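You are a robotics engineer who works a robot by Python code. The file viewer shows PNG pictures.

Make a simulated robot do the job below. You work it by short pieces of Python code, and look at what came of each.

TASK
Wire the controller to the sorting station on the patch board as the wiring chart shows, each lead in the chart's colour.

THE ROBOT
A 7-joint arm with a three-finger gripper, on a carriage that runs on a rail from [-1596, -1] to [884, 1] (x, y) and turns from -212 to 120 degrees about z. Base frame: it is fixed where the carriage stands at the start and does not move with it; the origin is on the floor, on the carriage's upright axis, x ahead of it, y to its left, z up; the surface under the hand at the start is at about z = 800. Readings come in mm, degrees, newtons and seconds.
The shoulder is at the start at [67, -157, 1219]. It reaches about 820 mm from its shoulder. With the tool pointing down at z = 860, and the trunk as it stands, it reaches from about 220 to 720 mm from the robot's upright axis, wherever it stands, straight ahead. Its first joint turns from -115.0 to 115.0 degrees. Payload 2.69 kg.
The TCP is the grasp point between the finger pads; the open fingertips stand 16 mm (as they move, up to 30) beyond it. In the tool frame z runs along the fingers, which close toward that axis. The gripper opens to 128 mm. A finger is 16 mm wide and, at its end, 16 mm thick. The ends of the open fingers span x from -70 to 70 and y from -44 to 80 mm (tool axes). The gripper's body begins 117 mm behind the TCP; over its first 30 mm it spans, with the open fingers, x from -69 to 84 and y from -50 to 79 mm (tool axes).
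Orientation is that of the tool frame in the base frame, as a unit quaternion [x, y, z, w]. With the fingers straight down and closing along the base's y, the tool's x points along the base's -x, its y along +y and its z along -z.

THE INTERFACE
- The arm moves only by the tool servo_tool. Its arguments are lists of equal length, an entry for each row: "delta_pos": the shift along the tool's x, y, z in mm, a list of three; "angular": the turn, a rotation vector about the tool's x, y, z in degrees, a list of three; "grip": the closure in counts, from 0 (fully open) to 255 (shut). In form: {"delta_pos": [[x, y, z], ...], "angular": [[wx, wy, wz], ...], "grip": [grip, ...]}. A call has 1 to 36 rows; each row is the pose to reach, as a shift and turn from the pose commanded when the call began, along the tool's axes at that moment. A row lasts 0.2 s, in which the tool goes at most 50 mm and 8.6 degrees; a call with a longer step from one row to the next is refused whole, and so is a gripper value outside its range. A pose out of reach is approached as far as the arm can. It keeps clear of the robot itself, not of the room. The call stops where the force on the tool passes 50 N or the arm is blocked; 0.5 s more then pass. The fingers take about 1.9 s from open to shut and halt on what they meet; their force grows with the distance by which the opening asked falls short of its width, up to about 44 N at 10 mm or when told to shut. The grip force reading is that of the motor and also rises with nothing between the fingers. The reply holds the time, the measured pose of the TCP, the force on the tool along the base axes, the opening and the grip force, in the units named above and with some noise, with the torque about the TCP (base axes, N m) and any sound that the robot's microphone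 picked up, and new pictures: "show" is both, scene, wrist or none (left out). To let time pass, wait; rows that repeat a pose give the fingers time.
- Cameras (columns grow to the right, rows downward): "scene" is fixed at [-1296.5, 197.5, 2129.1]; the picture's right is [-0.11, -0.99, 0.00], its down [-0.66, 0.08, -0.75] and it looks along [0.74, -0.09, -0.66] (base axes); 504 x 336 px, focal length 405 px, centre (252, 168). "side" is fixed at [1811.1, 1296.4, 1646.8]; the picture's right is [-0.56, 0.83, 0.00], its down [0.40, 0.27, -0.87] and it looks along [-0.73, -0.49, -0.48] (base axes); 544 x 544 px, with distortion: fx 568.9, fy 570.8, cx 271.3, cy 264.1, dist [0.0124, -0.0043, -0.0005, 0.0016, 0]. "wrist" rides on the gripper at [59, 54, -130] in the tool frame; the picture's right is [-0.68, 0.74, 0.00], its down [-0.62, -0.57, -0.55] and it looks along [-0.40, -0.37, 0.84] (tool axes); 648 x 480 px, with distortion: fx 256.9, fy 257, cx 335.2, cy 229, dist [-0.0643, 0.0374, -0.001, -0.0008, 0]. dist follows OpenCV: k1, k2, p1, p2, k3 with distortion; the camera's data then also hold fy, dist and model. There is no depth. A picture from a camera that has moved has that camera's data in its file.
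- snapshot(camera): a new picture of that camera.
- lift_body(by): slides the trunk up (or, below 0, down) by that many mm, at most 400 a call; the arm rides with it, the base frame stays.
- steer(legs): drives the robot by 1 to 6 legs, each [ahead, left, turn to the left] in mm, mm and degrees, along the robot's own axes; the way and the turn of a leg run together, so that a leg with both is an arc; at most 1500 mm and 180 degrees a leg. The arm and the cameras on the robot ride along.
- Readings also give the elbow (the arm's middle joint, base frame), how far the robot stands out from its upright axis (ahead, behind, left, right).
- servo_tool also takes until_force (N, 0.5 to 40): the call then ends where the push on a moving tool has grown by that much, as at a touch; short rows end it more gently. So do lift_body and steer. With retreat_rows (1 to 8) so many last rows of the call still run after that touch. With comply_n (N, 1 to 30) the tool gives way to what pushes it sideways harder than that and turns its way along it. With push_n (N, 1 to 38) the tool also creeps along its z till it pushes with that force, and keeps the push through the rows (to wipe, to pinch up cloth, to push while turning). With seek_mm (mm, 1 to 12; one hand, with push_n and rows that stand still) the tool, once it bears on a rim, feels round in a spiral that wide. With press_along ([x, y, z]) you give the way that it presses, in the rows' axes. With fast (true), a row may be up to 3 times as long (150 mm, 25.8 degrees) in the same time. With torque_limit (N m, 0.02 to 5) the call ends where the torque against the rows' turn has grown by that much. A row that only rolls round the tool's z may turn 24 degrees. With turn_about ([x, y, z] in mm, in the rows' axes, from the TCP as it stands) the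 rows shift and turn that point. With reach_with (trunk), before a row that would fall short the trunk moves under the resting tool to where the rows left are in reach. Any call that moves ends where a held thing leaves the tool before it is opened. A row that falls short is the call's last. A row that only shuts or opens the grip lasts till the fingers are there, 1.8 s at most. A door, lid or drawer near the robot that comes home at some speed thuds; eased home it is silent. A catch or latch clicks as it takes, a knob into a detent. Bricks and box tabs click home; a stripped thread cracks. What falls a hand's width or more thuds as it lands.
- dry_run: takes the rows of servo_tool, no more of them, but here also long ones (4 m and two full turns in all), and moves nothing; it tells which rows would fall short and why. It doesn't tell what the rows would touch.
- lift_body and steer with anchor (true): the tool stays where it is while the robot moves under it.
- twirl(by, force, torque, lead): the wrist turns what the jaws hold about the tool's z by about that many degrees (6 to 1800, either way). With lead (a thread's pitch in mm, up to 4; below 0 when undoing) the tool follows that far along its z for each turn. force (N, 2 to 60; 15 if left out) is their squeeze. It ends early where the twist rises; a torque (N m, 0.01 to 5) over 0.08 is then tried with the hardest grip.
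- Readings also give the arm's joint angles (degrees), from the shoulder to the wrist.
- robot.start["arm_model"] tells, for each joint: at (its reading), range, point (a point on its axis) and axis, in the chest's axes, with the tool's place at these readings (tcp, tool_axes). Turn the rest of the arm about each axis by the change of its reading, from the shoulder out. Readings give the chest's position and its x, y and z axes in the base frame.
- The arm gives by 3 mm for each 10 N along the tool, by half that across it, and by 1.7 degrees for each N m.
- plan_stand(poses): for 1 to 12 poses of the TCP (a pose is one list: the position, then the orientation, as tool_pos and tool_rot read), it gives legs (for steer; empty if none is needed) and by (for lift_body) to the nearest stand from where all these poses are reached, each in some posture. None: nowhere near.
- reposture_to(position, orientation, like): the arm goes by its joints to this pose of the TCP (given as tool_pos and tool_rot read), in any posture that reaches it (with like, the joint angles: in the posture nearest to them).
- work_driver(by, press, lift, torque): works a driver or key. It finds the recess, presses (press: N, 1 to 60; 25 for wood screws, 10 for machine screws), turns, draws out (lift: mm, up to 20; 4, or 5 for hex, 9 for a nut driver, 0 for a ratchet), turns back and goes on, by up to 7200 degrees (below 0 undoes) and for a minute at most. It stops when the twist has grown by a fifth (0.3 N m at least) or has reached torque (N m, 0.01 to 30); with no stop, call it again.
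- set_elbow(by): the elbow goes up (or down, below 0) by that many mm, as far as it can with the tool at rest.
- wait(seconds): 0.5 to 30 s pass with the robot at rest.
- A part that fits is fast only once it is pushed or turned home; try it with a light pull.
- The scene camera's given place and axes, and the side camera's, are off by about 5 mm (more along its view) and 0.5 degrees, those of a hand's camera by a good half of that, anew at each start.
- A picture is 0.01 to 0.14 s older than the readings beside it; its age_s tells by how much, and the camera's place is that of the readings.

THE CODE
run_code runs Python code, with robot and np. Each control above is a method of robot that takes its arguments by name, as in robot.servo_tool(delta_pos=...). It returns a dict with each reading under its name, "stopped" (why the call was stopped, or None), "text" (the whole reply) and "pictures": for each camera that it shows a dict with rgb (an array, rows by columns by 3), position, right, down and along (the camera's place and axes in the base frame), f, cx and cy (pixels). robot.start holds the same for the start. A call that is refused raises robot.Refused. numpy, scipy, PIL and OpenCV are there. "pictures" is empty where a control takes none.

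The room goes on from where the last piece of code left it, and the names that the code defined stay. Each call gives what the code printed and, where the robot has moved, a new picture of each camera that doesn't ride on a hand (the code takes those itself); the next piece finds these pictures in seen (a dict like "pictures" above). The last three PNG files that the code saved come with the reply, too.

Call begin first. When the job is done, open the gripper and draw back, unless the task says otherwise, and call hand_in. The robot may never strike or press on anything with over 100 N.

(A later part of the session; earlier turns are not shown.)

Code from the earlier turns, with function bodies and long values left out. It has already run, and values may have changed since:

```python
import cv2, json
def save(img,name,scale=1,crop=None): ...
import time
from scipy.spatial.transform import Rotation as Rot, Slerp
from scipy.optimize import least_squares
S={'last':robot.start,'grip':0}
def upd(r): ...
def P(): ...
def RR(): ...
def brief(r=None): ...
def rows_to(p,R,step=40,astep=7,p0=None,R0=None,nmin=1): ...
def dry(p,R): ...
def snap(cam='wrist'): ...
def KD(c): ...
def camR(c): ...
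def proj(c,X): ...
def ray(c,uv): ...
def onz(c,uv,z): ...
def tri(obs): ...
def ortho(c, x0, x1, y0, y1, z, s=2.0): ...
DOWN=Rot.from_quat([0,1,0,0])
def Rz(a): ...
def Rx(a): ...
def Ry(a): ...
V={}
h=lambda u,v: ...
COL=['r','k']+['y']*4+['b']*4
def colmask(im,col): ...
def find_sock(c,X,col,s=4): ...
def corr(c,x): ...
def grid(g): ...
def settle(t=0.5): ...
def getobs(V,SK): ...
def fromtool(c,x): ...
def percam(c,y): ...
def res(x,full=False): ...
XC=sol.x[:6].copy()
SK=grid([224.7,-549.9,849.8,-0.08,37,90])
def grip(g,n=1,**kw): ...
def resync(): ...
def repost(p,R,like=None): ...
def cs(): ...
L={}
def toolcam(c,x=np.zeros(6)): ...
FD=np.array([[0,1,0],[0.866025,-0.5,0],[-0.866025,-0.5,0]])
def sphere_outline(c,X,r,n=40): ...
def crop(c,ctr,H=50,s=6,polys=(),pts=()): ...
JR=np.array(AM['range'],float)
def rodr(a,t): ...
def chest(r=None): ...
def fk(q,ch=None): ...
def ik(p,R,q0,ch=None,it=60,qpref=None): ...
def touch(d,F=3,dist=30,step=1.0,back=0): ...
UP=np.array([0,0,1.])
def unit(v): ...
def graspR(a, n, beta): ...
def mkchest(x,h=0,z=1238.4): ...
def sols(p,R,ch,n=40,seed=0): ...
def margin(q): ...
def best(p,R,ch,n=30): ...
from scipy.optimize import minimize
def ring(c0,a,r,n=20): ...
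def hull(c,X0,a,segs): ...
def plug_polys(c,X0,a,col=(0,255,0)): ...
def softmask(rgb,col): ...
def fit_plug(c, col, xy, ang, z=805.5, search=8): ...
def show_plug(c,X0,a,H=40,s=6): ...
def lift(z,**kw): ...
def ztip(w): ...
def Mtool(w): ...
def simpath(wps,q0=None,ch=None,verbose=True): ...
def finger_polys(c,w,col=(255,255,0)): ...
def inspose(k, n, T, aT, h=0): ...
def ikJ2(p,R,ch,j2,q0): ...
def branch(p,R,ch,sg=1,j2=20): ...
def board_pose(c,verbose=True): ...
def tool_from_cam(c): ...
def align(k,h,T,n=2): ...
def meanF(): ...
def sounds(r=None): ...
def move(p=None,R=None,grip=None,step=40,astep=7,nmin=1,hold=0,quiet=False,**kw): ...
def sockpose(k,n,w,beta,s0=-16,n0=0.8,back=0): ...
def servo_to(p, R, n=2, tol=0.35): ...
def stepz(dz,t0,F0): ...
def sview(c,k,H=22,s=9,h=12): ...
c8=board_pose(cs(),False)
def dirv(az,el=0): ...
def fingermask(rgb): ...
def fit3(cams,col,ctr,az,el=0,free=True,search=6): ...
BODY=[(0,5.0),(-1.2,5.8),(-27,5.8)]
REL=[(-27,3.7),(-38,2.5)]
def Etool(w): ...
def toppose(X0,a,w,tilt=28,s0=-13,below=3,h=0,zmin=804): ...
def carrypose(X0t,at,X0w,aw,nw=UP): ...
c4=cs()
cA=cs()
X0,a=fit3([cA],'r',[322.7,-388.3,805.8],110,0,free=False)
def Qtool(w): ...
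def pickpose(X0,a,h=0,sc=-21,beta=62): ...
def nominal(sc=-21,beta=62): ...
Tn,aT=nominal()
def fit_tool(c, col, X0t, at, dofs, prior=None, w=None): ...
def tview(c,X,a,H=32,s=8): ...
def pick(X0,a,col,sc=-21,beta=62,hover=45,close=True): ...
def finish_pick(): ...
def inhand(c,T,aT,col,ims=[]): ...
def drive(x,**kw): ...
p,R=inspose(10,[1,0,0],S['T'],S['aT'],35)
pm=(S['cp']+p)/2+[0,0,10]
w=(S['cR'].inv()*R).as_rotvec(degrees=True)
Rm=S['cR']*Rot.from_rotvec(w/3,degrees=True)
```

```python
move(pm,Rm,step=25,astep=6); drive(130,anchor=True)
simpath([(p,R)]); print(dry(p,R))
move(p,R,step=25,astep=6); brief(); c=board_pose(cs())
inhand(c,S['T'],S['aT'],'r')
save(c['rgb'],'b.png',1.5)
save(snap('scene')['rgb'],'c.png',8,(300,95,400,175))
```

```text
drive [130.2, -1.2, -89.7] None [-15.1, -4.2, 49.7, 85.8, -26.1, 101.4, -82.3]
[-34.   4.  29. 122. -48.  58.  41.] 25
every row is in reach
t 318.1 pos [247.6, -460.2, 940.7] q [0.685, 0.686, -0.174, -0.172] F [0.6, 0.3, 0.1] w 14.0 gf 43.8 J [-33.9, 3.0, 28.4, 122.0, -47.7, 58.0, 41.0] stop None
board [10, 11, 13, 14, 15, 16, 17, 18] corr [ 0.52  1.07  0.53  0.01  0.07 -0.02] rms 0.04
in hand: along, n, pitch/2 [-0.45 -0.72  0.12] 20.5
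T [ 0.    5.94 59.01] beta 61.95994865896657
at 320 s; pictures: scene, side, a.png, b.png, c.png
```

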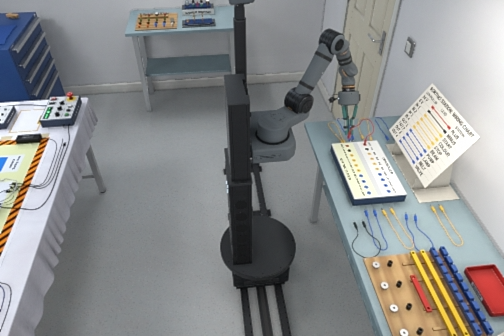

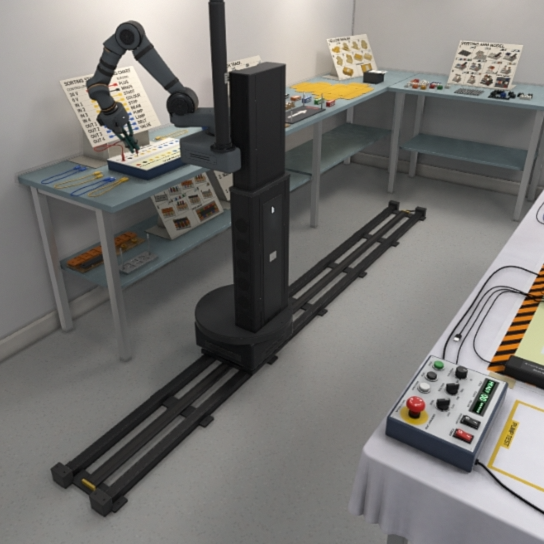

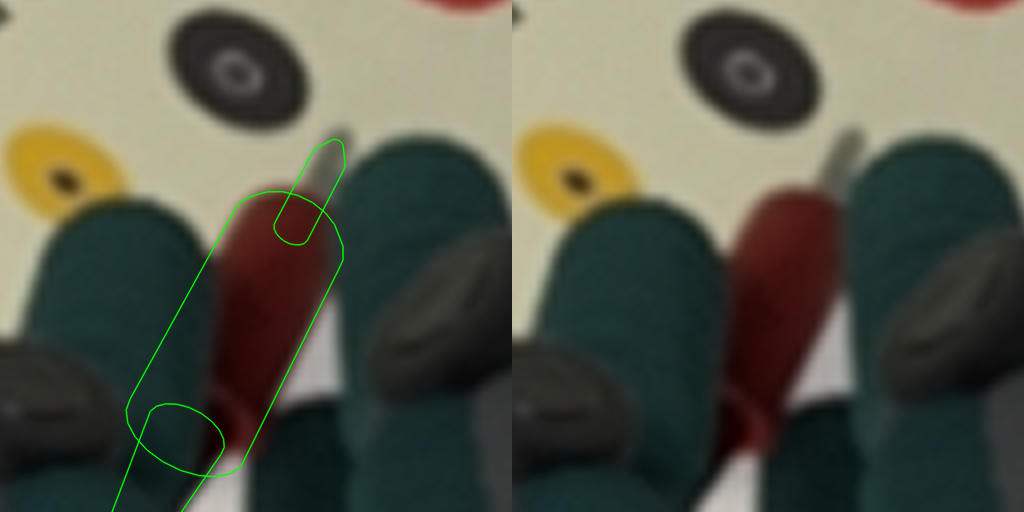

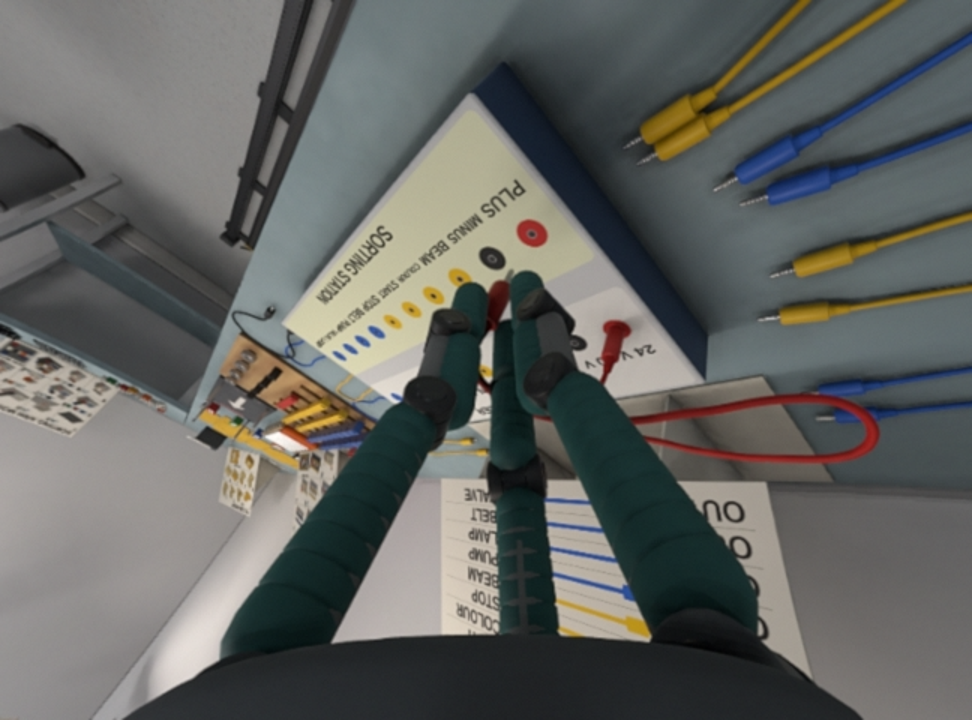

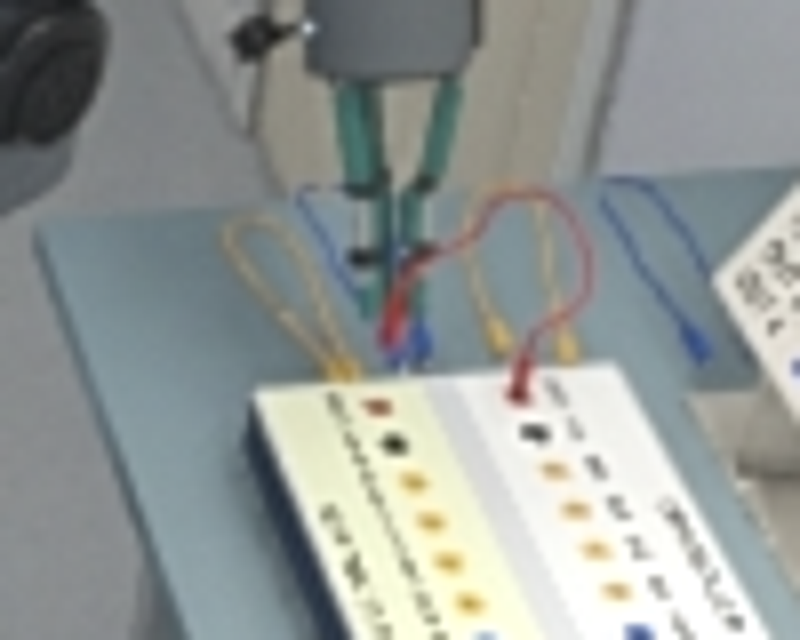

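```python
S['T']=np.array([0,6.92,59.0]); S['aT']=nominal()[1]
def tipnow(k,c=None):
    c=c or board_pose(corr(snap(),XC),False); tp,tR=tool_from_cam(c); return tp+tR.apply(S['T'])-SK[k],c
def align(k,h=3.5,n=3,tol=0.3):
    for i in range(n):
        settle(); t,c=tipnow(k); e=UP*h-t
        if np.linalg.norm(e[:2])<tol and abs(e[2])<1.0: break
        if not c.get('nb'): print('no board fit')
        move(S['cp']+e,step=10)
    else: settle(); t,c=tipnow(k)
    print('aligned',t,'nb',c.get('nb')); return c
def push(k,Fmax=19,verbose=True):
    F0=(meanF()+meanF())/2; t,c=tipnow(k); cp0=S['cp'].copy(); snapd=False; log=[]; lat=np.zeros(3); F=np.zeros(3); ims=[c]; res='limit'
    for i in range(24):
        dz=2.0 if (t[2]>1.5 or t[2]<-4) else 1.3
        r=move(S['cp']+lat-UP*dz); sd=sounds(r); F=meanF()-F0; sd+=sounds(); tprev=t; t,c=tipnow(k)
        if any('snap' in s for s in sd): snapd=True
        log.append('%s F%s %s'%(np.round(t,1),np.round(F,1),sd or ''))
        lat=np.r_[np.clip(F[:2]*0.3,-0.8,0.8),0] if np.linalg.norm(F[:2])>1.2 else np.zeros(3)
        if r.get('bad'): res='stopped'; break
        if t[2]>-5 and F[2]>7: res='rim'; break
        if F[2]>Fmax and tprev[2]-t[2]<0.25: res='stop'; break
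        if F[2]>Fmax+7 or t[2]<-18: res='high'; break
    if verbose or res!='stop' or not snapd: print('\n'.join(log))
    else: print('\n'.join(log[-5:]))
    ims.append(c); print('result',res,'snap',snapd,'w',S['last']['grip_width'])
    # unload
    move(S['cp']+UP*min(9,max(F[2],0)*0.42)); print('rest',meanF()-F0)
    S['pushims']=ims; return res,snapd
c=align(10); a1=crop(c,(335,190),25,8,plug_polys(toolcam(c),S['T']-13*S['aT'],S['aT']),[(proj(c,SK[10])[0],(255,255,0))])
push(10)
save(np.hstack([a1,crop(S['pushims'][-1],(335,190),25,8)]),'a.png')
```

```text
aligned [0.96 0.56 3.91] nb 4
[0.1 0.3 1.3] F[0.1 0.4 0.3] 
[1.3 0.7 1.1] F[-0.3  0.2 -0.8] 
[-0.2  0.  -1. ] F[-0.5 -0.4  1.7] 
[-0.3 -0.  -1.2] F[-0.6 -0.5  3.1] 
[ 0.6 -0.1 -2.6] F[-2.  -1.4  1.9] 
[ 0.6 -0.1 -3.1] F[-1.6 -1.1  3.3] 
[ 0.1 -0.4 -5.3] F[-0.8 -0.9  2.6] 
[-0.1 -0.4 -7.1] F[-0.4  0.8  4.4] 
[-0.6 -0.4 -8.5] F[-1.2 -0.3  6.7] 
[-0.5 -0.5 -9.3] F[0.6 0.3 9.8] 
[  0.   -0.3 -10.9] F[0.9 0.8 8.7] 
[ -0.4  -0.4 -13.3] F[ 0.8 -0.3  8.8] ['heard: snap']
[ -0.7  -0.5 -13.7] F[ 0.7 -1.9 14.2] 
[ -0.1  -0.5 -13.3] F[ 1.1 -0.7 18.3] 
[ -1.   -0.7 -13.9] F[ 0.5 -1.1 23.9] 
[ -0.9  -0.4 -13.6] F[ 0.6 -0.4 30.1] 
result stop snap True w 14.0
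rest [-0.84  0.62  5.95]
at 353 s; pictures: scene, side, a.png
```

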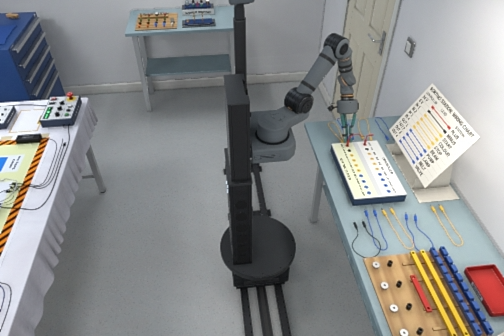

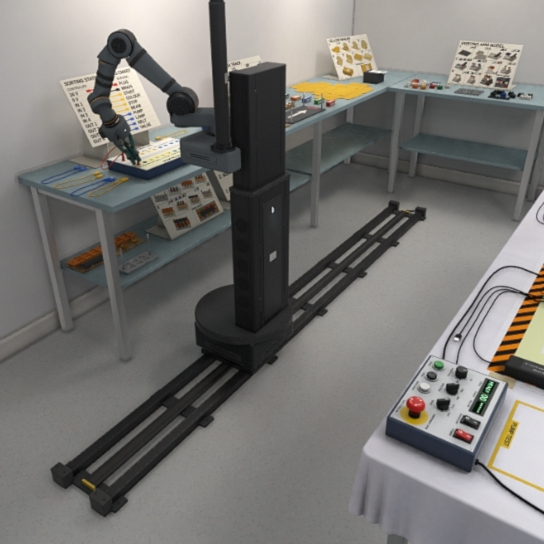

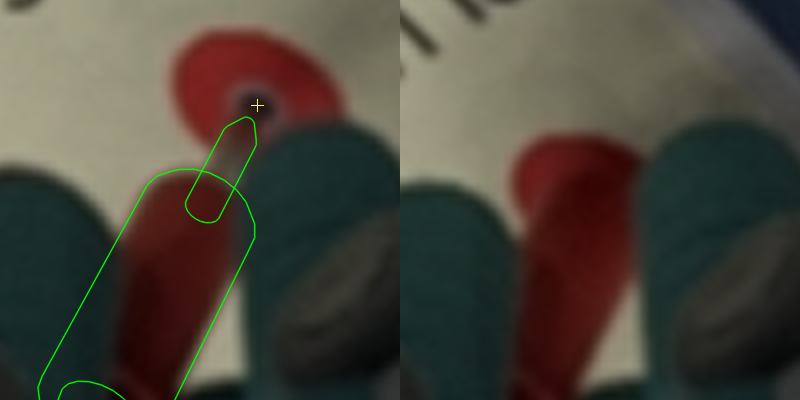

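```python
def release(k,n,back=35,up=70):
    n=unit(n); F=meanF()
    if F[2]>3: move(S['cp']+UP*min(4,F[2]*0.3))
    move(S['cp']+UP*0.5,grip=208,hold=2); c=board_pose(cs(),False)
    r=move(S['cp']+n*back*0.5+UP*14,step=8,until_force=6)
    r=move(S['cp']+n*back*0.5+UP*(up-14),step=20,until_force=6)
    return c
c=release(10,[1,0,0]); brief()
move(S['cp']+[0,30,60]); c2=board_pose(cs())
save(np.hstack([sview(c,10,25,10),sview(c2,10,25,10)]),'a.png'); save(c2['rgb'],'b.png',1.5)
save(np.hstack([cv2.resize(snap('scene')['rgb'][95:175,300:400],None,fx=7,fy=7,interpolation=cv2.INTER_CUBIC),cv2.resize(snap('side')['rgb'][110:222,30:170],None,fx=5,fy=5,interpolation=cv2.INTER_CUBIC)]),'c.png')
```

```text
t 361.5 pos [281.8, -461.2, 963.4] q [0.685, 0.687, -0.172, -0.172] F [-0.1, -0.3, 0.5] w 24.2 gf 0.1 J [-35.7, 0.8, 28.0, 114.6, -45.8, 67.6, 35.3] stop None
board [5, 11, 12, 13, 15, 17, 18] corr [ 0.98  0.3   0.06 -0.04 -0.02  0.08] rms 0.04
at 363 s; pictures: scene, side, a.png, b.png, c.png
```

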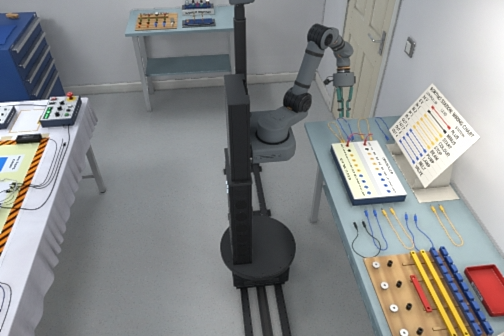

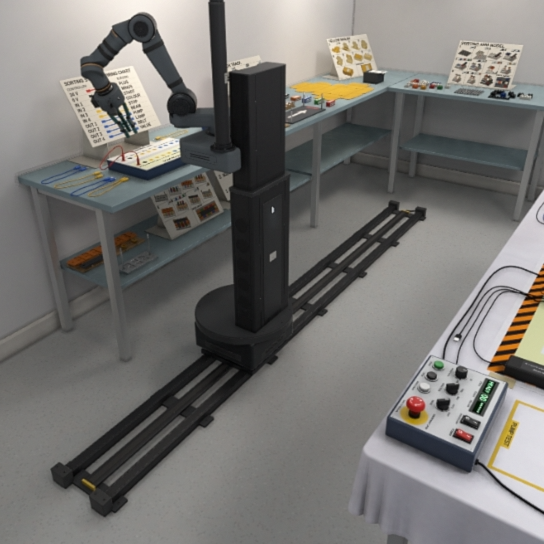

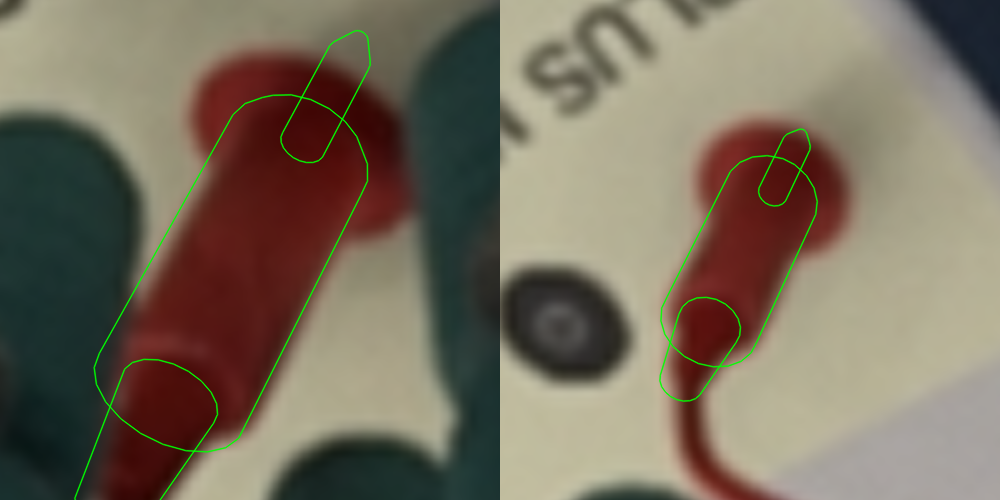

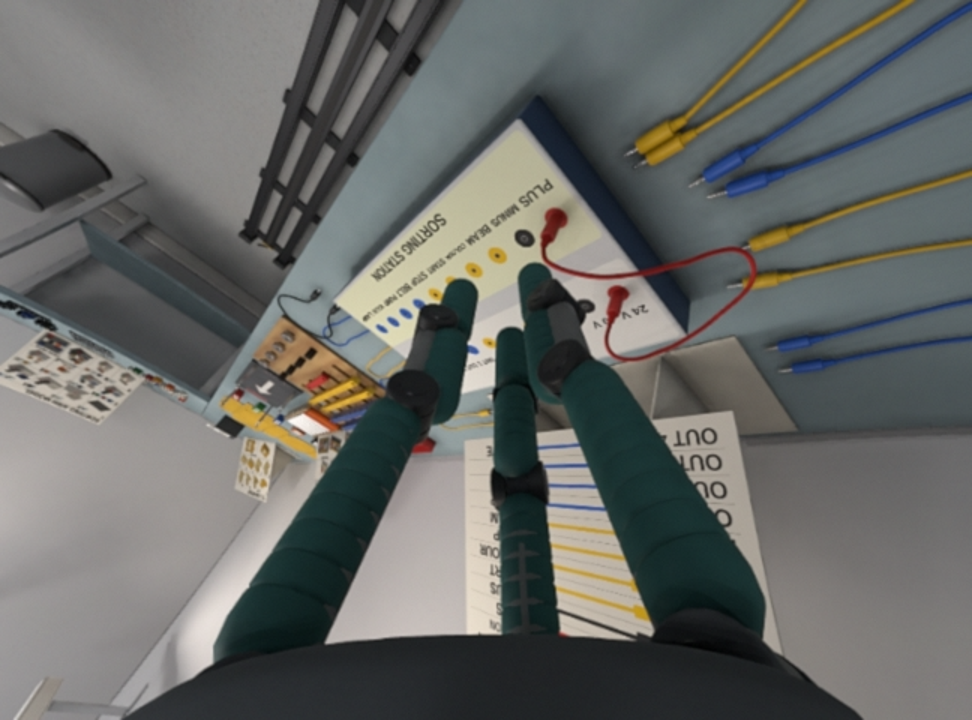

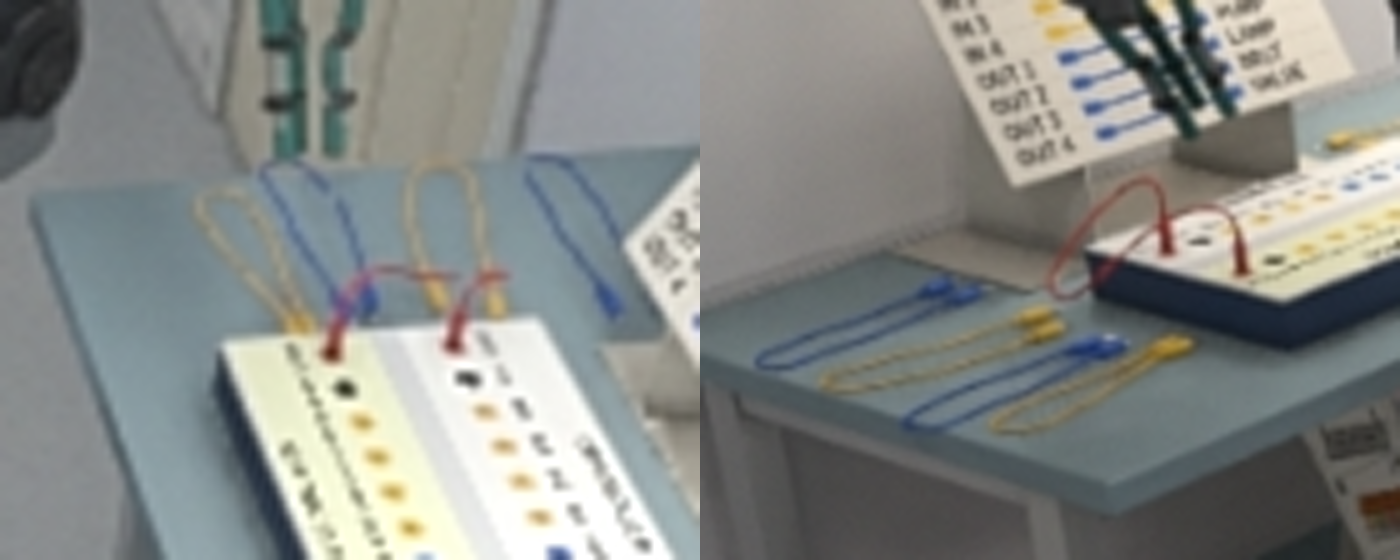

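```python
board_pose_s=board_pose
BX0,BX1,BY0,BY1=-140,256,-616,-382; TS=2.5
VR={k:board_pose_s(corr(V[k],XC),False) for k in V}
# mask of the open gripper in the wrist picture
stack=np.array([V[k]['rgb'] for k in V]).astype(float); gm=(stack.std(0).mean(2)<16)&(stack.mean(0).mean(2)<85)
gm=cv2.dilate(cv2.morphologyEx(gm.astype(np.uint8),cv2.MORPH_CLOSE,np.ones((7,7))),np.ones((9,9)))
def hp(im):
    g=np.log(im.astype(np.float32)@np.array([0.4,0.35,0.25],np.float32)+12)
    return cv2.GaussianBlur(g,(0,0),0.5*TS)-cv2.GaussianBlur(g,(0,0),3*TS)
def build(zt):
    acc=0;wt=0
    xs=np.arange(BX1,BX0,-1/TS); ys=np.arange(BY0,BY1,1/TS); X,Y=np.meshgrid(xs,ys)
    for k,c in VR.items():
        im=ortho(c,BX0,BX1,BY0,BY1,zt,TS); cm=dict(c); cm['rgb']=(255*(1-gm)).astype(np.uint8); cm['rgb'][:3]=0;cm['rgb'][-3:]=0;cm['rgb'][:,:3]=0;cm['rgb'][:,-3:]=0
        m=cv2.erode((ortho(cm,BX0,BX1,BY0,BY1,zt,TS)>250).astype(np.uint8),np.ones((25,25)))
        o=c['position']; D=np.sqrt((X-o[0])**2+(Y-o[1])**2+(zt-o[2])**2); w=m*((o[2]-zt)/D**2*300)**4
        acc=acc+hp(im)*w; wt=wt+w
    return (acc/(wt+1e-9)).astype(np.float32)
REF=build(849.8); ZT=849.8
PH=int(11*TS); SR=int(4.5*TS); PTS=[]
gx=cv2.Sobel(REF,cv2.CV_32F,1,0); gy=cv2.Sobel(REF,cv2.CV_32F,0,1)
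for y in (-594,-573,-550,-460,-437,-408):
    for x in (np.arange(236,-125,-18.5) if y not in(-550,-460) else SK[:10,0]):
        u=int(round((BX1-x)*TS)); v=int(round((y-BY0)*TS)); sl=np.s_[v-PH:v+PH+1,u-PH:u+PH+1]
        if u-PH-SR<0 or v-PH-SR<0 or u+PH+SR>=REF.shape[1] or v+PH+SR>=REF.shape[0]: continue
        A=np.array([[np.mean(gx[sl]**2),np.mean(gx[sl]*gy[sl])],[np.mean(gx[sl]*gy[sl]),np.mean(gy[sl]**2)]])
        if np.linalg.eigvalsh(A)[0]>0.02 and y not in (-550,-460): PTS.append((u,v))
print(len(PTS))
def tex_obs(c):
    G=hp(ortho(c,BX0,BX1,BY0,BY1,ZT,TS)); out=[]
    for u,v in PTS:
        X=np.array([BX1-u/TS,BY0+v/TS,ZT]); 
        if np.linalg.norm(X-c['position'])>420 or (X-c['position'])@camR(c)[2]<30: continue
        q=proj(c,X)[0]
        if not(15<q[0]<633 and 15<q[1]<465): continue
        M=cv2.matchTemplate(G[v-PH-SR:v+PH+SR+1,u-PH-SR:u+PH+SR+1],REF[v-PH:v+PH+1,u-PH:u+PH+1],cv2.TM_CCOEFF_NORMED)
        j,i=np.unravel_index(M.argmax(),M.shape)
        if M[j,i]<0.86 or i in(0,2*SR) or j in (0,2*SR): continue
        di=(M[j,i-1]-M[j,i+1])/(2*(M[j,i-1]+M[j,i+1]-2*M[j,i])); dj=(M[j-1,i]-M[j+1,i])/(2*(M[j-1,i]+M[j+1,i]-2*M[j,i]))
        out.append((X,proj(c,X+[-(i+di-SR)/TS,(j+dj-SR)/TS,0])[0]))
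    return out
DONE={0,10}
def board_pose(c,verbose=True):
    c0=c
    for it in range(2):
        ob=[(SK[i],find_sock(c,SK[i],COL[i%10])) for i in range(20) if i not in DONE]
        ob=[(X,o[0]) for X,o in ob if o is not None]; ns=len(ob); ob+=tex_obs(c)
        if len(ob)<3:
            if verbose: print('board_pose: only',len(ob))
            return c0
        X=np.array([o[0] for o in ob]); uv=np.array([o[1] for o in ob])
        f=lambda y: np.r_[(proj(percam(c0,y),X)-uv).ravel()/0.12,y[:3]/1.5,y[3:]/0.1]
        s=least_squares(f,np.zeros(6)); s=least_squares(f,s.x,loss='soft_l1'); c=percam(c0,s.x)
    if verbose: print('board',ns,len(ob),'corr',s.x,'rms',np.sqrt(np.mean((f(s.x)[:-6]*0.12)**2)).round(2))
    c['nb']=len(ob); return c
t=time.time()
for k in (c4,c8,S['pushims'][0],S['pushims'][-1],c2):
    k2=board_pose(percam(k,np.array([1,-1,1,0,0,0.]))); print(k2['position']-k['position'])
print(time.time()-t)
im=cv2.cvtColor(np.clip(128+REF*150,0,255).astype(np.uint8),cv2.COLOR_GRAY2RGB)
for u,v in PTS: cv2.circle(im,(u,v),3,(255,0,0),-1)
save(im,'a.png')
```

```text
55
board 0 5 corr [-0.8   0.49 -2.33 -0.01 -0.05  0.01] rms 0.02
[ 0.2  -0.51 -1.33]
board 8 13 corr [-0.75  0.89 -0.79  0.02 -0.   -0.  ] rms 0.04
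[ 0.25 -0.11  0.21]
board 4 15 corr [-1.06  1.11 -1.21 -0.04  0.02 -0.01] rms 0.04
[-0.06  0.11 -0.21]
board 4 12 corr [-0.91  1.12 -1.16  0.01  0.03  0.03] rms 0.05
[ 0.09  0.12 -0.16]
board 7 15 corr [-0.99  1.41 -0.92 -0.07 -0.02  0.01] rms 0.03
[0.01 0.41 0.08]
2.2947933673858643
at 363 s; pictures: a.png
```

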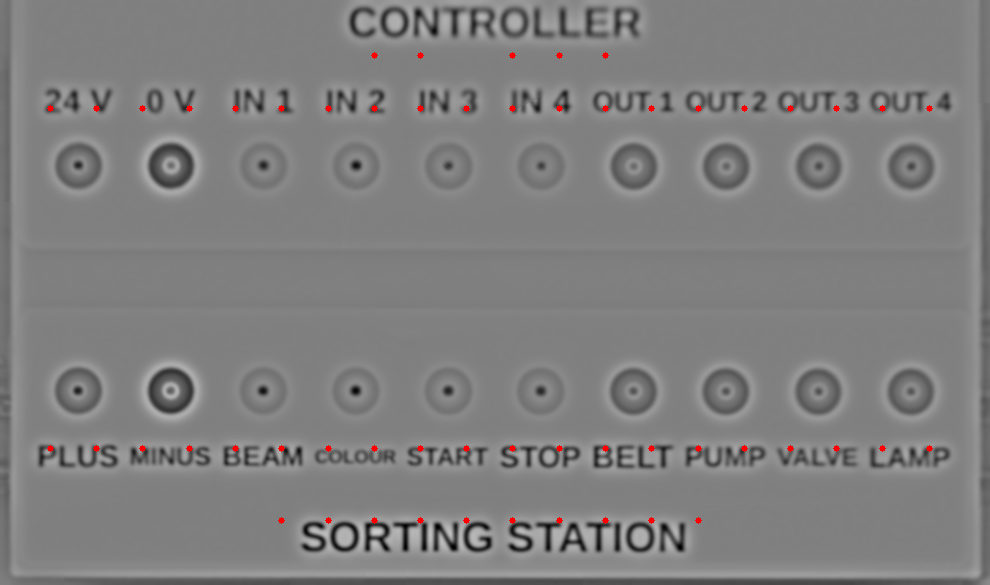

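```python
BY0,BY1=-636,-376; REF=build(849.8); PTS=[]
gx=cv2.Sobel(REF,cv2.CV_32F,1,0); gy=cv2.Sobel(REF,cv2.CV_32F,0,1)
for y in (-607,-576,-433,-401):
    for x in np.arange(236,-125,-14):
        u=int(round((BX1-x)*TS)); v=int(round((y-BY0)*TS)); sl=np.s_[v-PH:v+PH+1,u-PH:u+PH+1]
        if u-PH-SR<0 or v-PH-SR<0 or u+PH+SR>=REF.shape[1] or v+PH+SR>=REF.shape[0]: continue
        A=np.array([[np.mean(gx[sl]**2),np.mean(gx[sl]*gy[sl])],[np.mean(gx[sl]*gy[sl]),np.mean(gy[sl]**2)]])
        if np.linalg.eigvalsh(A)[0]>0.03: PTS.append((u,v))
print(len(PTS))
def jtwist(q0,q1,aT,ch,N=40):
    tw=0; Rp=None; tot=0
    for t in np.linspace(0,1,N):
        _,M,_,_=fk(np.array(q0)*(1-t)+np.array(q1)*t,ch); R=Rot.from_matrix(M)
        if Rp is not None: w=(Rp.inv()*R).as_rotvec(degrees=True); tw+=w@aT; tot+=np.linalg.norm(w)
        Rp=R
    return round(tw),round(tot)
Tn,aT=nominal()
for nm,az,px in (('pin+x',0,-240),('pin-x',180,0)):
  for dxp in (-200,0,200):
    p,R=pickpose(np.array([px,-380,805.8]),dirv(az)); W=p-R.apply([0,0,280])
    for sg in (1,-1):
        q0=branch(p,R,mkchest(W[0]+dxp,-90,1136),sg,0); print(nm,dxp,q0)
        if q0 is None or dxp!=0: continue
        for laz,dx in ((90,-420),(90,420),(120,-420),(180,0),(180,-300),(180,300),(0,0)):
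            p1,R1=inspose(11,dirv(laz),Tn,aT,0); W=p1-R1.apply([0,0,280]); ch=mkchest(W[0]+dx,-90,1136)
            for s2 in (1,-1):
                q1=branch(p1,R1,ch,s2,0)
                if q1: 
                    tw=jtwist(q0,q1,aT,ch)
                    if abs(tw[0])<200: print('     ',laz,dx,q1,tw)
```

```text
66
pin+x -200 [-32, 0, 74, 131, 103, 91, -138]
pin+x -200 [-32, 0, 74, 131, -23, -91, 96]
pin+x 0 [0, 0, 79, 142, 86, 82, -158]
      90 -420 [-59, 0, 37, 118, -76, 30, 25] (19, 193)
      90 -420 [-59, 0, 37, 118, 119, -30, -140] (-52, 125)
      90 420 [59, 0, 37, 118, -104, -30, -25] (-29, 150)
      120 -420 [-57, 0, 38, 115, -86, 15, 13] (-6, 198)
      120 -420 [-57, 0, 38, 115, 102, -15, -160] (-74, 141)
      180 0 [0, 0, 28, 142, 62, 34, 103] (159, 189)
      180 0 [0, 0, 28, 142, -100, -34, -60] (-72, 208)
      180 -300 [-37, 0, 38, 115, 60, 28, 148] (169, 198)
      180 -300 [-37, 0, 38, 115, -105, -28, -18] (-70, 220)
      180 300 [37, 0, 38, 115, 14, 57, 104] (153, 190)
      180 300 [37, 0, 38, 115, -135, -57, -46] (-89, 217)
      0 0 [0, 0, 28, 142, -80, 34, 60] (67, 170)
      0 0 [0, 0, 28, 142, 118, -34, -103] (14, 95)
pin+x 0 None
pin+x 200 [32, 0, 74, 131, 57, 60, -133]
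pin+x 200 [32, 0, 74, 131, -91, -60, 79]
pin-x -200 [-32, 0, 73, 131, -89, 60, -79]
pin-x -200 [-32, 0, 74, 131, 123, -60, 133]
pin-x 0 [0, 0, 79, 142, -133, 82, -69]
      90 -420 [-59, 0, 37, 118, -76, 30, 25] (84, 133)
      90 -420 [-59, 0, 37, 118, 119, -30, -140] (33, 149)
      90 420 [59, 0, 37, 118, -104, -30, -25] (55, 123)
      120 -420 [-57, 0, 38, 115, -86, 15, 13] (60, 117)
      120 -420 [-57, 0, 38, 115, 102, -15, -160] (11, 135)
      180 0 [0, 0, 28, 142, -100, -34, -60] (-10, 92)
      180 -300 [-37, 0, 38, 115, -105, -28, -18] (2, 96)
      180 300 [37, 0, 38, 115, -135, -57, -46] (-9, 95)
      0 0 [0, 0, 28, 142, -80, 34, 60] (138, 181)
      0 0 [0, 0, 28, 142, 118, -34, -103] (77, 208)
pin-x 0 [9, 0, 78, 141, 91, -88, 157]
      90 -420 [-59, 0, 37, 118, -76, 30, 25] (-189, 283)
      90 420 [59, 0, 37, 118, 61, 30, 140] (50, 124)
      90 420 [59, 0, 37, 118, -104, -30, -25] (-178, 268)
      120 -420 [-57, 0, 38, 115, -86, 15, 13] (-199, 308)
      180 0 [0, 0, 28, 142, 62, 34, 103] (-14, 96)
      180 -300 [-37, 0, 38, 115, 60, 28, 148] (-1, 102)
      180 300 [37, 0, 38, 115, 14, 57, 104] (-12, 98)
      0 0 [0, 0, 28, 142, -80, 34, 60] (-138, 208)
      0 0 [0, 0, 28, 142, 118, -34, -103] (-161, 191)
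pin-x 200 [32, 0, 74, 131, -157, 91, -96]
pin-x 200 [32, 0, 74, 131, 77, -91, 138]
at 363 s; pictures: none, as the robot has not moved
```

```python
def spheres(q,ch=None):
    t,M,pts,ax=fk(q,ch); out=[]
    def seg(a,b,r0,r1,n): 
        for s in np.linspace(0,1,n): out.append(np.r_[a+(b-a)*s,r0+(r1-r0)*s])
    seg(pts[2],pts[3],62,52,5); seg(pts[3],pts[4],55,45,2); seg(pts[4],pts[5],48,58,4); seg(pts[5],t+M@[0,0,-160],55,52,3)
    out.append(np.r_[t+M@[68,62,-142],24]); out.append(np.r_[t+M@[0,0,-120],42]); out.append(np.r_[t+M@[0,0,-85],32])
    return np.array(out)
def boxd(Pn,lo,hi): return np.linalg.norm(np.maximum(np.maximum(np.array(lo)-Pn,Pn-np.array(hi)),0),axis=1)
CHU=unit([0,-148,258]); CHN=np.cross([1,0,0],CHU)
def clear(q,ch=None,det=False):
    s=spheres(q,ch); Pn,r=s[:,:3],s[:,3]
    loc=np.c_[Pn[:,0],(Pn-[0,-672,910])@CHU,(Pn-[0,-672,910])@CHN]
    d={'table':boxd(Pn,[-2000,-870,760],[515,-314,800]),'wood':boxd(Pn,[-1200,-860,800],[-408,-320,850]),'board':boxd(Pn,[-136,-630,800],[253,-384,850]),
       'chart':boxd(loc,[-155,0,-4],[270,300,4]),'stand':boxd(Pn,[-90,-850,800],[205,-685,930]),'wall':Pn[:,1]+865}
    d={k:(v-r).min() for k,v in d.items()}
    return d if det else min(d.values())
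def ikpos(p,q0,ch=None):
    q=np.array(q0,float); idx=[0,2,3]
    for _ in range(40):
        t,M,pts,ax=fk(q,ch); e=p-t
        if np.linalg.norm(e)<0.2: return q
        Jm=np.cross(ax,t-pts).T[:,idx]; dq=np.linalg.solve(Jm.T@Jm+100*np.eye(3),Jm.T@e); dq*=min(1,0.4/np.abs(dq).max())
        q[idx]=np.clip(q[idx]+np.degrees(dq),JR[idx,0],JR[idx,1])
    return None
def options(p,R,xs,zs=(1136,),j2s=(0,),h=-90):
    out=[]
    for x in xs:
        for z in zs:
            ch=mkchest(x,h,z)
            for j2 in j2s:
                for sg in (1,-1):
                    q=branch(p,R,ch,sg,j2)
                    if q and margin(np.array(q))>=8 and abs(q[5])>=22: out.append((x,z,q,round(clear(q,ch))))
    return out
def branch(p,R,ch,sg=1,j2=0):
    W=p-R.apply([0,0,280]); d=ch[1].T@(W-ch[0])-[60,0,0]; j1=np.clip(-np.degrees(np.arctan2(d[1],d[0]))-0.65*j2,-110,110)
    if np.linalg.norm(d[:2])>720: return None
    for j5,j7 in ((-60*sg,0),(90,-120*sg),(-120,120*sg),(0,-120),(0,120)):
        q=ikJ2(p,R,ch,j2,[j1,j2,50,100,j5,60*sg,j7])
        if q is not None and q[5]*sg>0: return np.round(q).astype(int).tolist()
def jpath(q1,p1=None,q0=None,ch=None,n=None,arc=0,via=None):
    q0=np.array(S['last']['joint angles'] if q0 is None else q0,float); q1=np.array(q1,float)
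    p0=fk(q0,ch)[0]; p1=fk(q1,ch)[0] if p1 is None else p1
    n=n or int(max(np.abs(q1-q0).max()/35,np.linalg.norm(p1-p0)/150))+1; out=[]
    for t in np.linspace(0,1,n+1)[1:]:
        pt=p0+(p1-p0)*t+UP*arc*4*t*(1-t)+(0 if via is None else np.array(via)*4*t*(1-t))
        q=ikpos(pt,q0+(q1-q0)*t,ch)
        if q is None: return None
        out.append(q)
    return out
def jcheck(path,q0=None,ch=None,aT=None):
    qp=np.array(S['last']['joint angles'] if q0 is None else q0,float); tw=0
    for q in path:
        t,M,_,_=fk(q,ch); cl=min(clear(qp+(q-qp)*s,ch) for s in (0.33,0.66,1)); tw+=jtwist(qp,q,S['aT'],ch,8)[0]
        print(np.round(q),np.round(t),'a',M@S['aT'],'z',M[:,2],'clear',round(cl),'tw',tw); qp=q
def jmove(path):
    for q in path:
        t,M,_,_=fk(q); r=repost(t,Rot.from_matrix(M),q)
        if r['stopped']: return r
        dq=np.abs(np.array(r['joint angles'])-q).max()
        if dq>12: print('posture differs',r['joint angles'],np.round(q))
    return r
move([300,-450,1080],Rz(-45)*DOWN,grip=0); brief()
drive(-330); brief()
move([-250,-420,940],Rz(-45)*DOWN); cA=cs(); brief()
save(ortho(cA,-450,-110,-640,-300,806,2.6),'a.png')
kA=fit3([cA],'k',[-244,-399,805.8],0,0,free=False); kB=fit3([cA],'k',[-245,-361,805.8],0,0,free=False)
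save(np.hstack([show_plug(cA,*kA),show_plug(cA,*kB)]),'b.png')
```

```text
t 365.6 pos [298.3, -449.3, 1079.0] q [0.382, 0.924, 0.0, -0.001] F [-0.7, -0.5, -0.3] w 128.0 gf 0.0 J [-18.0, -8.7, 1.3, 112.7, -22.2, 78.0, -40.3] stop None
drive [-323.5, -1.5, -89.7] None [-18.0, -8.7, 1.3, 112.8, -22.0, 77.9, -40.4]
t 368.4 pos [-154.1, -451.0, 1079.7] q [0.382, 0.924, 0.0, 0.0] F [0.2, 0.2, -0.3] w 128.0 gf 0.0 J [-18.0, -8.7, 1.3, 112.8, -22.0, 77.9, -40.4] stop None
t 371.1 pos [-250.6, -417.6, 940.3] q [0.382, 0.924, 0.0, 0.0] F [0.0, 0.3, -0.1] w 128.0 gf 0.1 J [-8.6, -5.2, 8.4, 146.0, -7.6, 29.6, -38.6] stop None
fit ctr [-244.81 -398.01  805.8     1.36    0.  ] score 0.47
fit ctr [-245.53 -360.78  805.8     1.31    0.  ] score 0.51
at 371 s; pictures: scene, side, a.png, b.png
```

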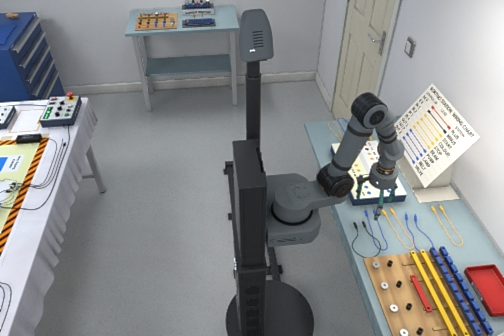

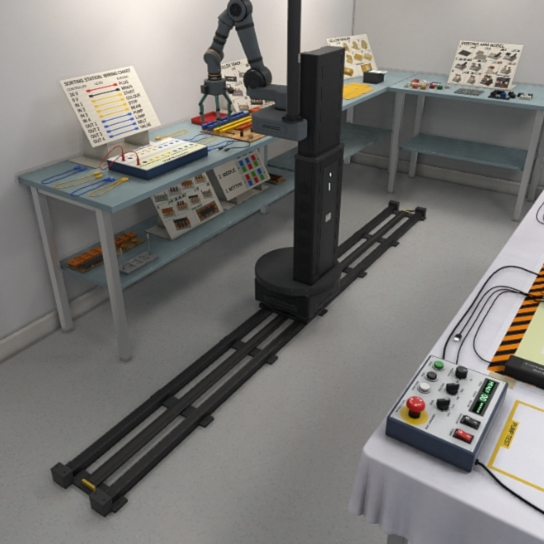

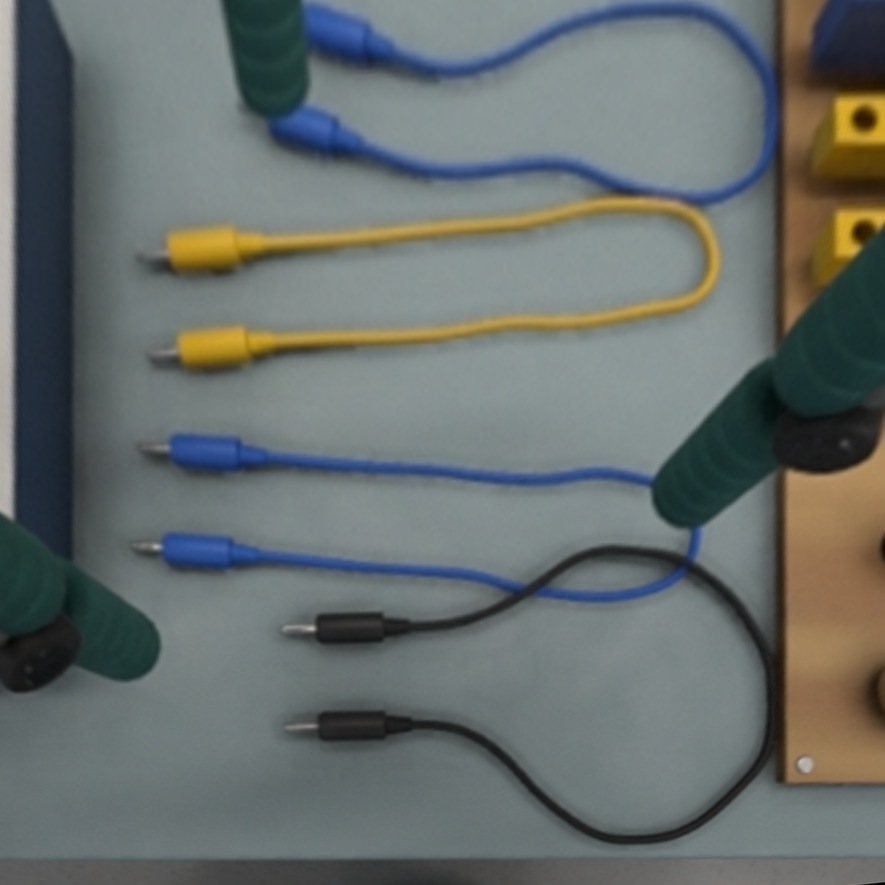

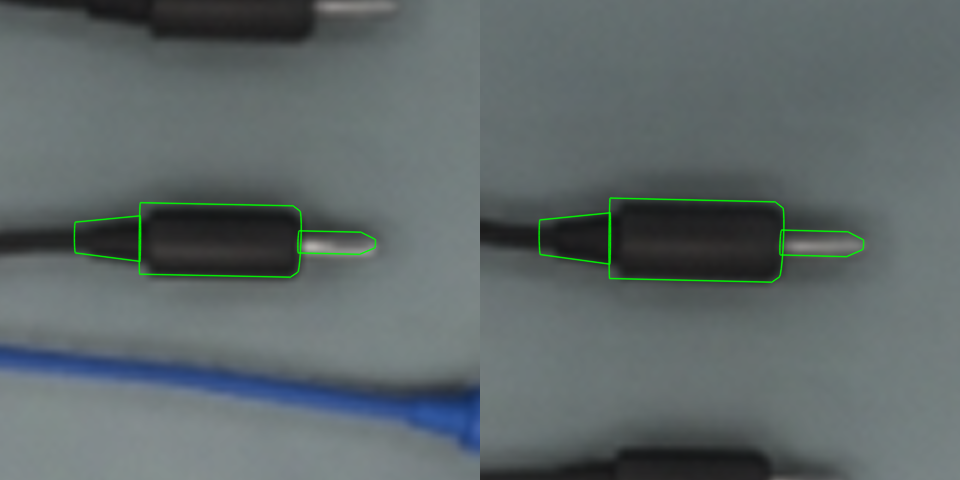

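```python
def fromortho(c,u,v,x1=-100,y0=-780,s=2.5,z=804): return proj(c,[x1-u/s,y0+v/s,z])[0]
print('blue bar hole',tri([(L['b'],fromortho(L['b'],881,229)),(L['c'],fromortho(L['c'],880,382))]),tri([(L['b'],h(387,557)),(L['e'],h(361,750))]))
print('blue bar hole2',tri([(L['b'],h(373,508)),(L['e'],h(337,712))]))
print('spacer',tri([(L['b'],h(180,143)),(L['e'],h(80,370))]))
print('yellow bar',tri([(L['b'],fromortho(L['b'],862,590)),(L['c'],fromortho(L['c'],858,614))]))
p,R=pickpose(*kB,0,-19.5)
for o in options(p,R,(-300,-200,-100),(1136,1240),(0,)): print(o,{k:round(v) for k,v in clear(o[2],mkchest(o[0],-90,o[1]),True).items()})
print(S['last']['joint angles'])
```

```text
blue bar hole [-376.54 -585.02  906.79] [-425.04 -653.16  839.16]
blue bar hole2 [-422.55 -611.1   841.28]
spacer [-454.63 -429.54  830.93]
yellow bar [-427.56 -532.81  827.29]
(-300, 1136, [35, 0, 74, 131, 53, 58, -132], -3) {'table': 32, 'wood': -3, 'board': 177, 'chart': 330, 'stand': 378, 'wall': 387}
(-300, 1136, [35, 0, 74, 131, -96, -58, 79], -3) {'table': 32, 'wood': -3, 'board': 177, 'chart': 330, 'stand': 378, 'wall': 387}
(-300, 1240, [35, 0, 94, 110, 52, 58, -131], -1) {'table': 34, 'wood': -1, 'board': 179, 'chart': 330, 'stand': 378, 'wall': 389}
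(-300, 1240, [35, 0, 94, 110, -96, -58, 80], -2) {'table': 33, 'wood': -2, 'board': 179, 'chart': 328, 'stand': 377, 'wall': 389}
(-200, 1136, [46, 0, 72, 117, 28, 66, -115], -1) {'table': 34, 'wood': -1, 'board': 177, 'chart': 332, 'stand': 380, 'wall': 435}
(-200, 1136, [46, 0, 72, 117, -116, -66, 101], -1) {'table': 34, 'wood': -1, 'board': 177, 'chart': 332, 'stand': 380, 'wall': 435}
(-200, 1240, [46, 0, 92, 96, 29, 65, -115], -1) {'table': 33, 'wood': -1, 'board': 183, 'chart': 330, 'stand': 379, 'wall': 432}
(-200, 1240, [46, 0, 92, 96, -116, -65, 101], -1) {'table': 33, 'wood': -1, 'board': 183, 'chart': 331, 'stand': 379, 'wall': 432}
(-100, 1136, [54, 0, 74, 96, 8, 84, -108], 1) {'table': 36, 'wood': 1, 'board': 180, 'chart': 333, 'stand': 382, 'wall': 443}
(-100, 1136, [54, 0, 74, 96, -123, -84, 120], 1) {'table': 36, 'wood': 1, 'board': 180, 'chart': 332, 'stand': 380, 'wall': 443}
(-100, 1240, [54, 0, 95, 74, 8, 84, -108], -1) {'table': 33, 'wood': -1, 'board': 182, 'chart': 334, 'stand': 382, 'wall': 442}
(-100, 1240, [54, 0, 95, 74, -123, -84, 121], -1) {'table': 34, 'wood': -1, 'board': 182, 'chart': 332, 'stand': 380, 'wall': 442}
[-8.6, -5.2, 8.4, 146.0, -7.6, 29.6, -38.6]
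at 371 s; pictures: none, as the robot has not moved
```

```python
def goto(p,R,sg=1,j2=0,arc=0,show=False):
    q1=branch(p,R,chest(),sg,j2); path=jpath(q1,p,arc=arc)
    if show: jcheck(path)
    qp=np.array(S['last']['joint angles']); cl=999
    for q in path:
        cl=min([cl]+[clear(qp+(q-qp)*s) for s in (0.33,0.66,1)]); qp=q
    assert cl>8,('clearance',cl)
    jmove(path); return move(p,R)
move([-300,-450,1000],grip=210); drive(-200)
p,R=pickpose(*kB,70,-19.5,60)
goto(p,R,show=True); brief()
pick(*kB,'k',-19.5,60); brief()
```

```text
drive [-197.7, -2.6, -90.1] None [0.2, -5.9, 1.7, 133.9, -13.4, 51.4, -53.0]
[ 19.  -3.  22. 130.   6.  60. -82.] [-222. -405.  948.] a [ 0.69  0.44 -0.57] z [ 0.38  0.26 -0.89] clear 178 tw 10
[  46.    0.   55.  127.   25.   69. -110.] [-270. -361.  896.] a [ 1.    0.01 -0.03] z [ 0.87  0.01 -0.5 ] clear 69 tw 18
t 378.0 pos [-271.1, -361.6, 896.6] q [0.605, 0.618, 0.359, 0.35] F [-0.5, -0.1, 0.1] w 22.6 gf 0.1 J [38.4, 11.8, 55.5, 126.1, 20.3, 69.3, -110.2] stop None
touch at [ 1.04 -0.76  2.76] True
along, side, yaw/2 [ 0.07 -1.12  3.03] 42.3
grip 12.5 12.5
in hand: along, n, pitch/2 [ 1.74  0.3  -0.24] 4.6
T [ 0.    8.17 55.94] beta 59.524752557788325
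t 391.6 pos [-270.5, -360.9, 847.3] q [0.606, 0.619, 0.357, 0.348] F [-0.4, 0.3, 0.1] w 12.5 gf 43.9 J [37.4, 13.2, 65.4, 120.9, 23.3, 64.5, -112.1] stop None
at 392 s; pictures: scene, side, a.png
```

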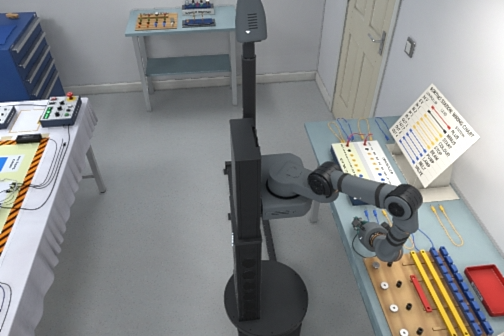

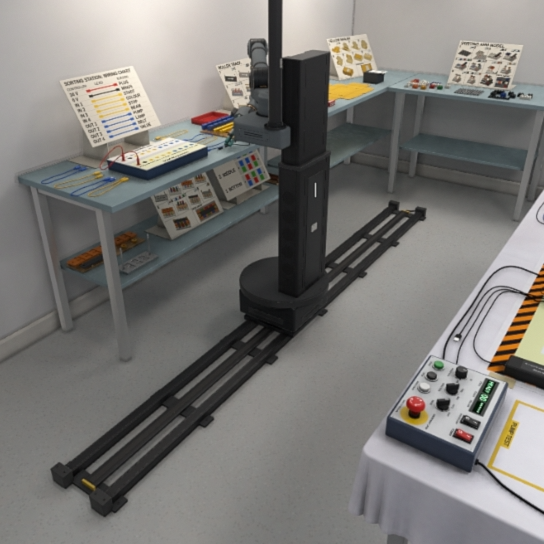

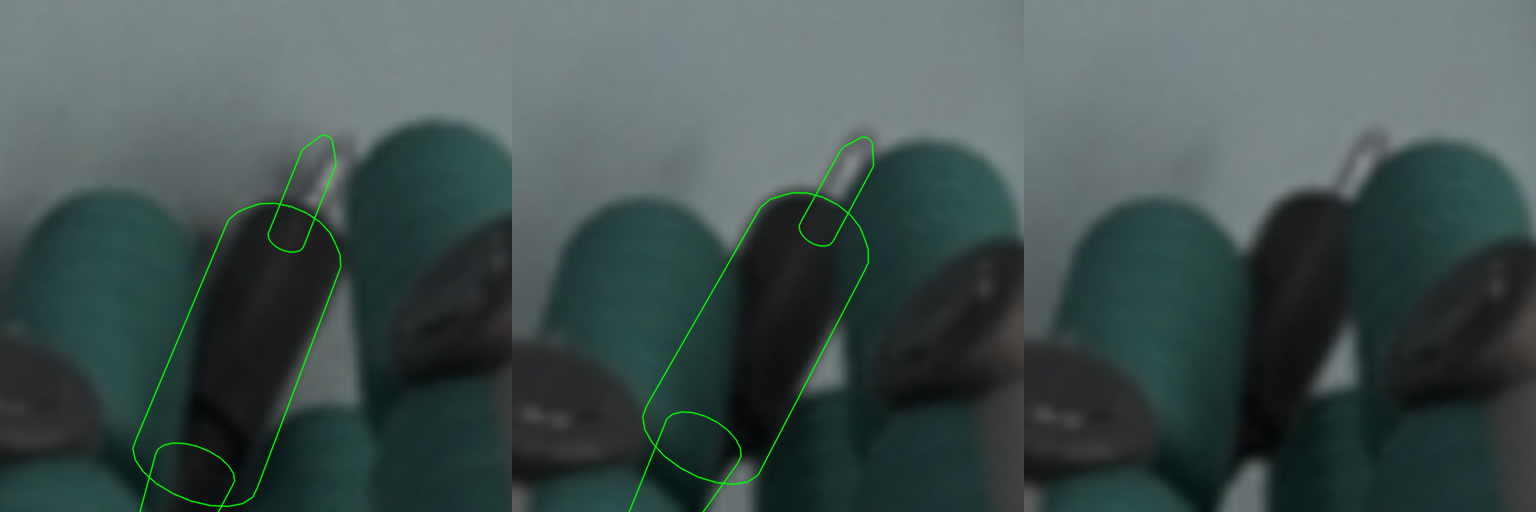

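```python
def views(name='c.png',sc=(290,60,470,290),sd=(20,30,300,230),h=620):
    a=snap('scene')['rgb'][sc[1]:sc[3],sc[0]:sc[2]]; b=snap('side')['rgb'][sd[1]:sd[3],sd[0]:sd[2]]
    save(np.hstack([cv2.resize(x,(int(x.shape[1]*h/x.shape[0]),h),interpolation=cv2.INTER_CUBIC) for x in (a,b)]),name)
simpath([(np.array([-270,-370,1060.]),S['cR'])])
move([-270,-370,1060],step=25); brief()
lift(1340); brief(); settle(2)
c=cs(); save(c['rgb'],'b.png',1.3); views()
```

```text
[  41.    6.   23.  127.    4.  101. -102.] 17
t 396.1 pos [-269.9, -368.3, 1059.7] q [0.606, 0.619, 0.357, 0.348] F [-1.0, -0.1, -0.5] w 12.5 gf 44.1 J [40.5, 7.0, 23.1, 127.9, 4.4, 99.7, -101.7] stop None
lift [-198.5, 0.0, 1339.0] None
t 399.3 pos [-268.2, -368.4, 1264.8] q [0.607, 0.618, 0.357, 0.348] F [-1.3, 0.6, 0.3] w 12.5 gf 43.5 J [41.1, 6.2, 22.6, 128.0, 4.5, 100.0, -101.5] stop None
at 403 s; pictures: scene, side, b.png, c.png
```

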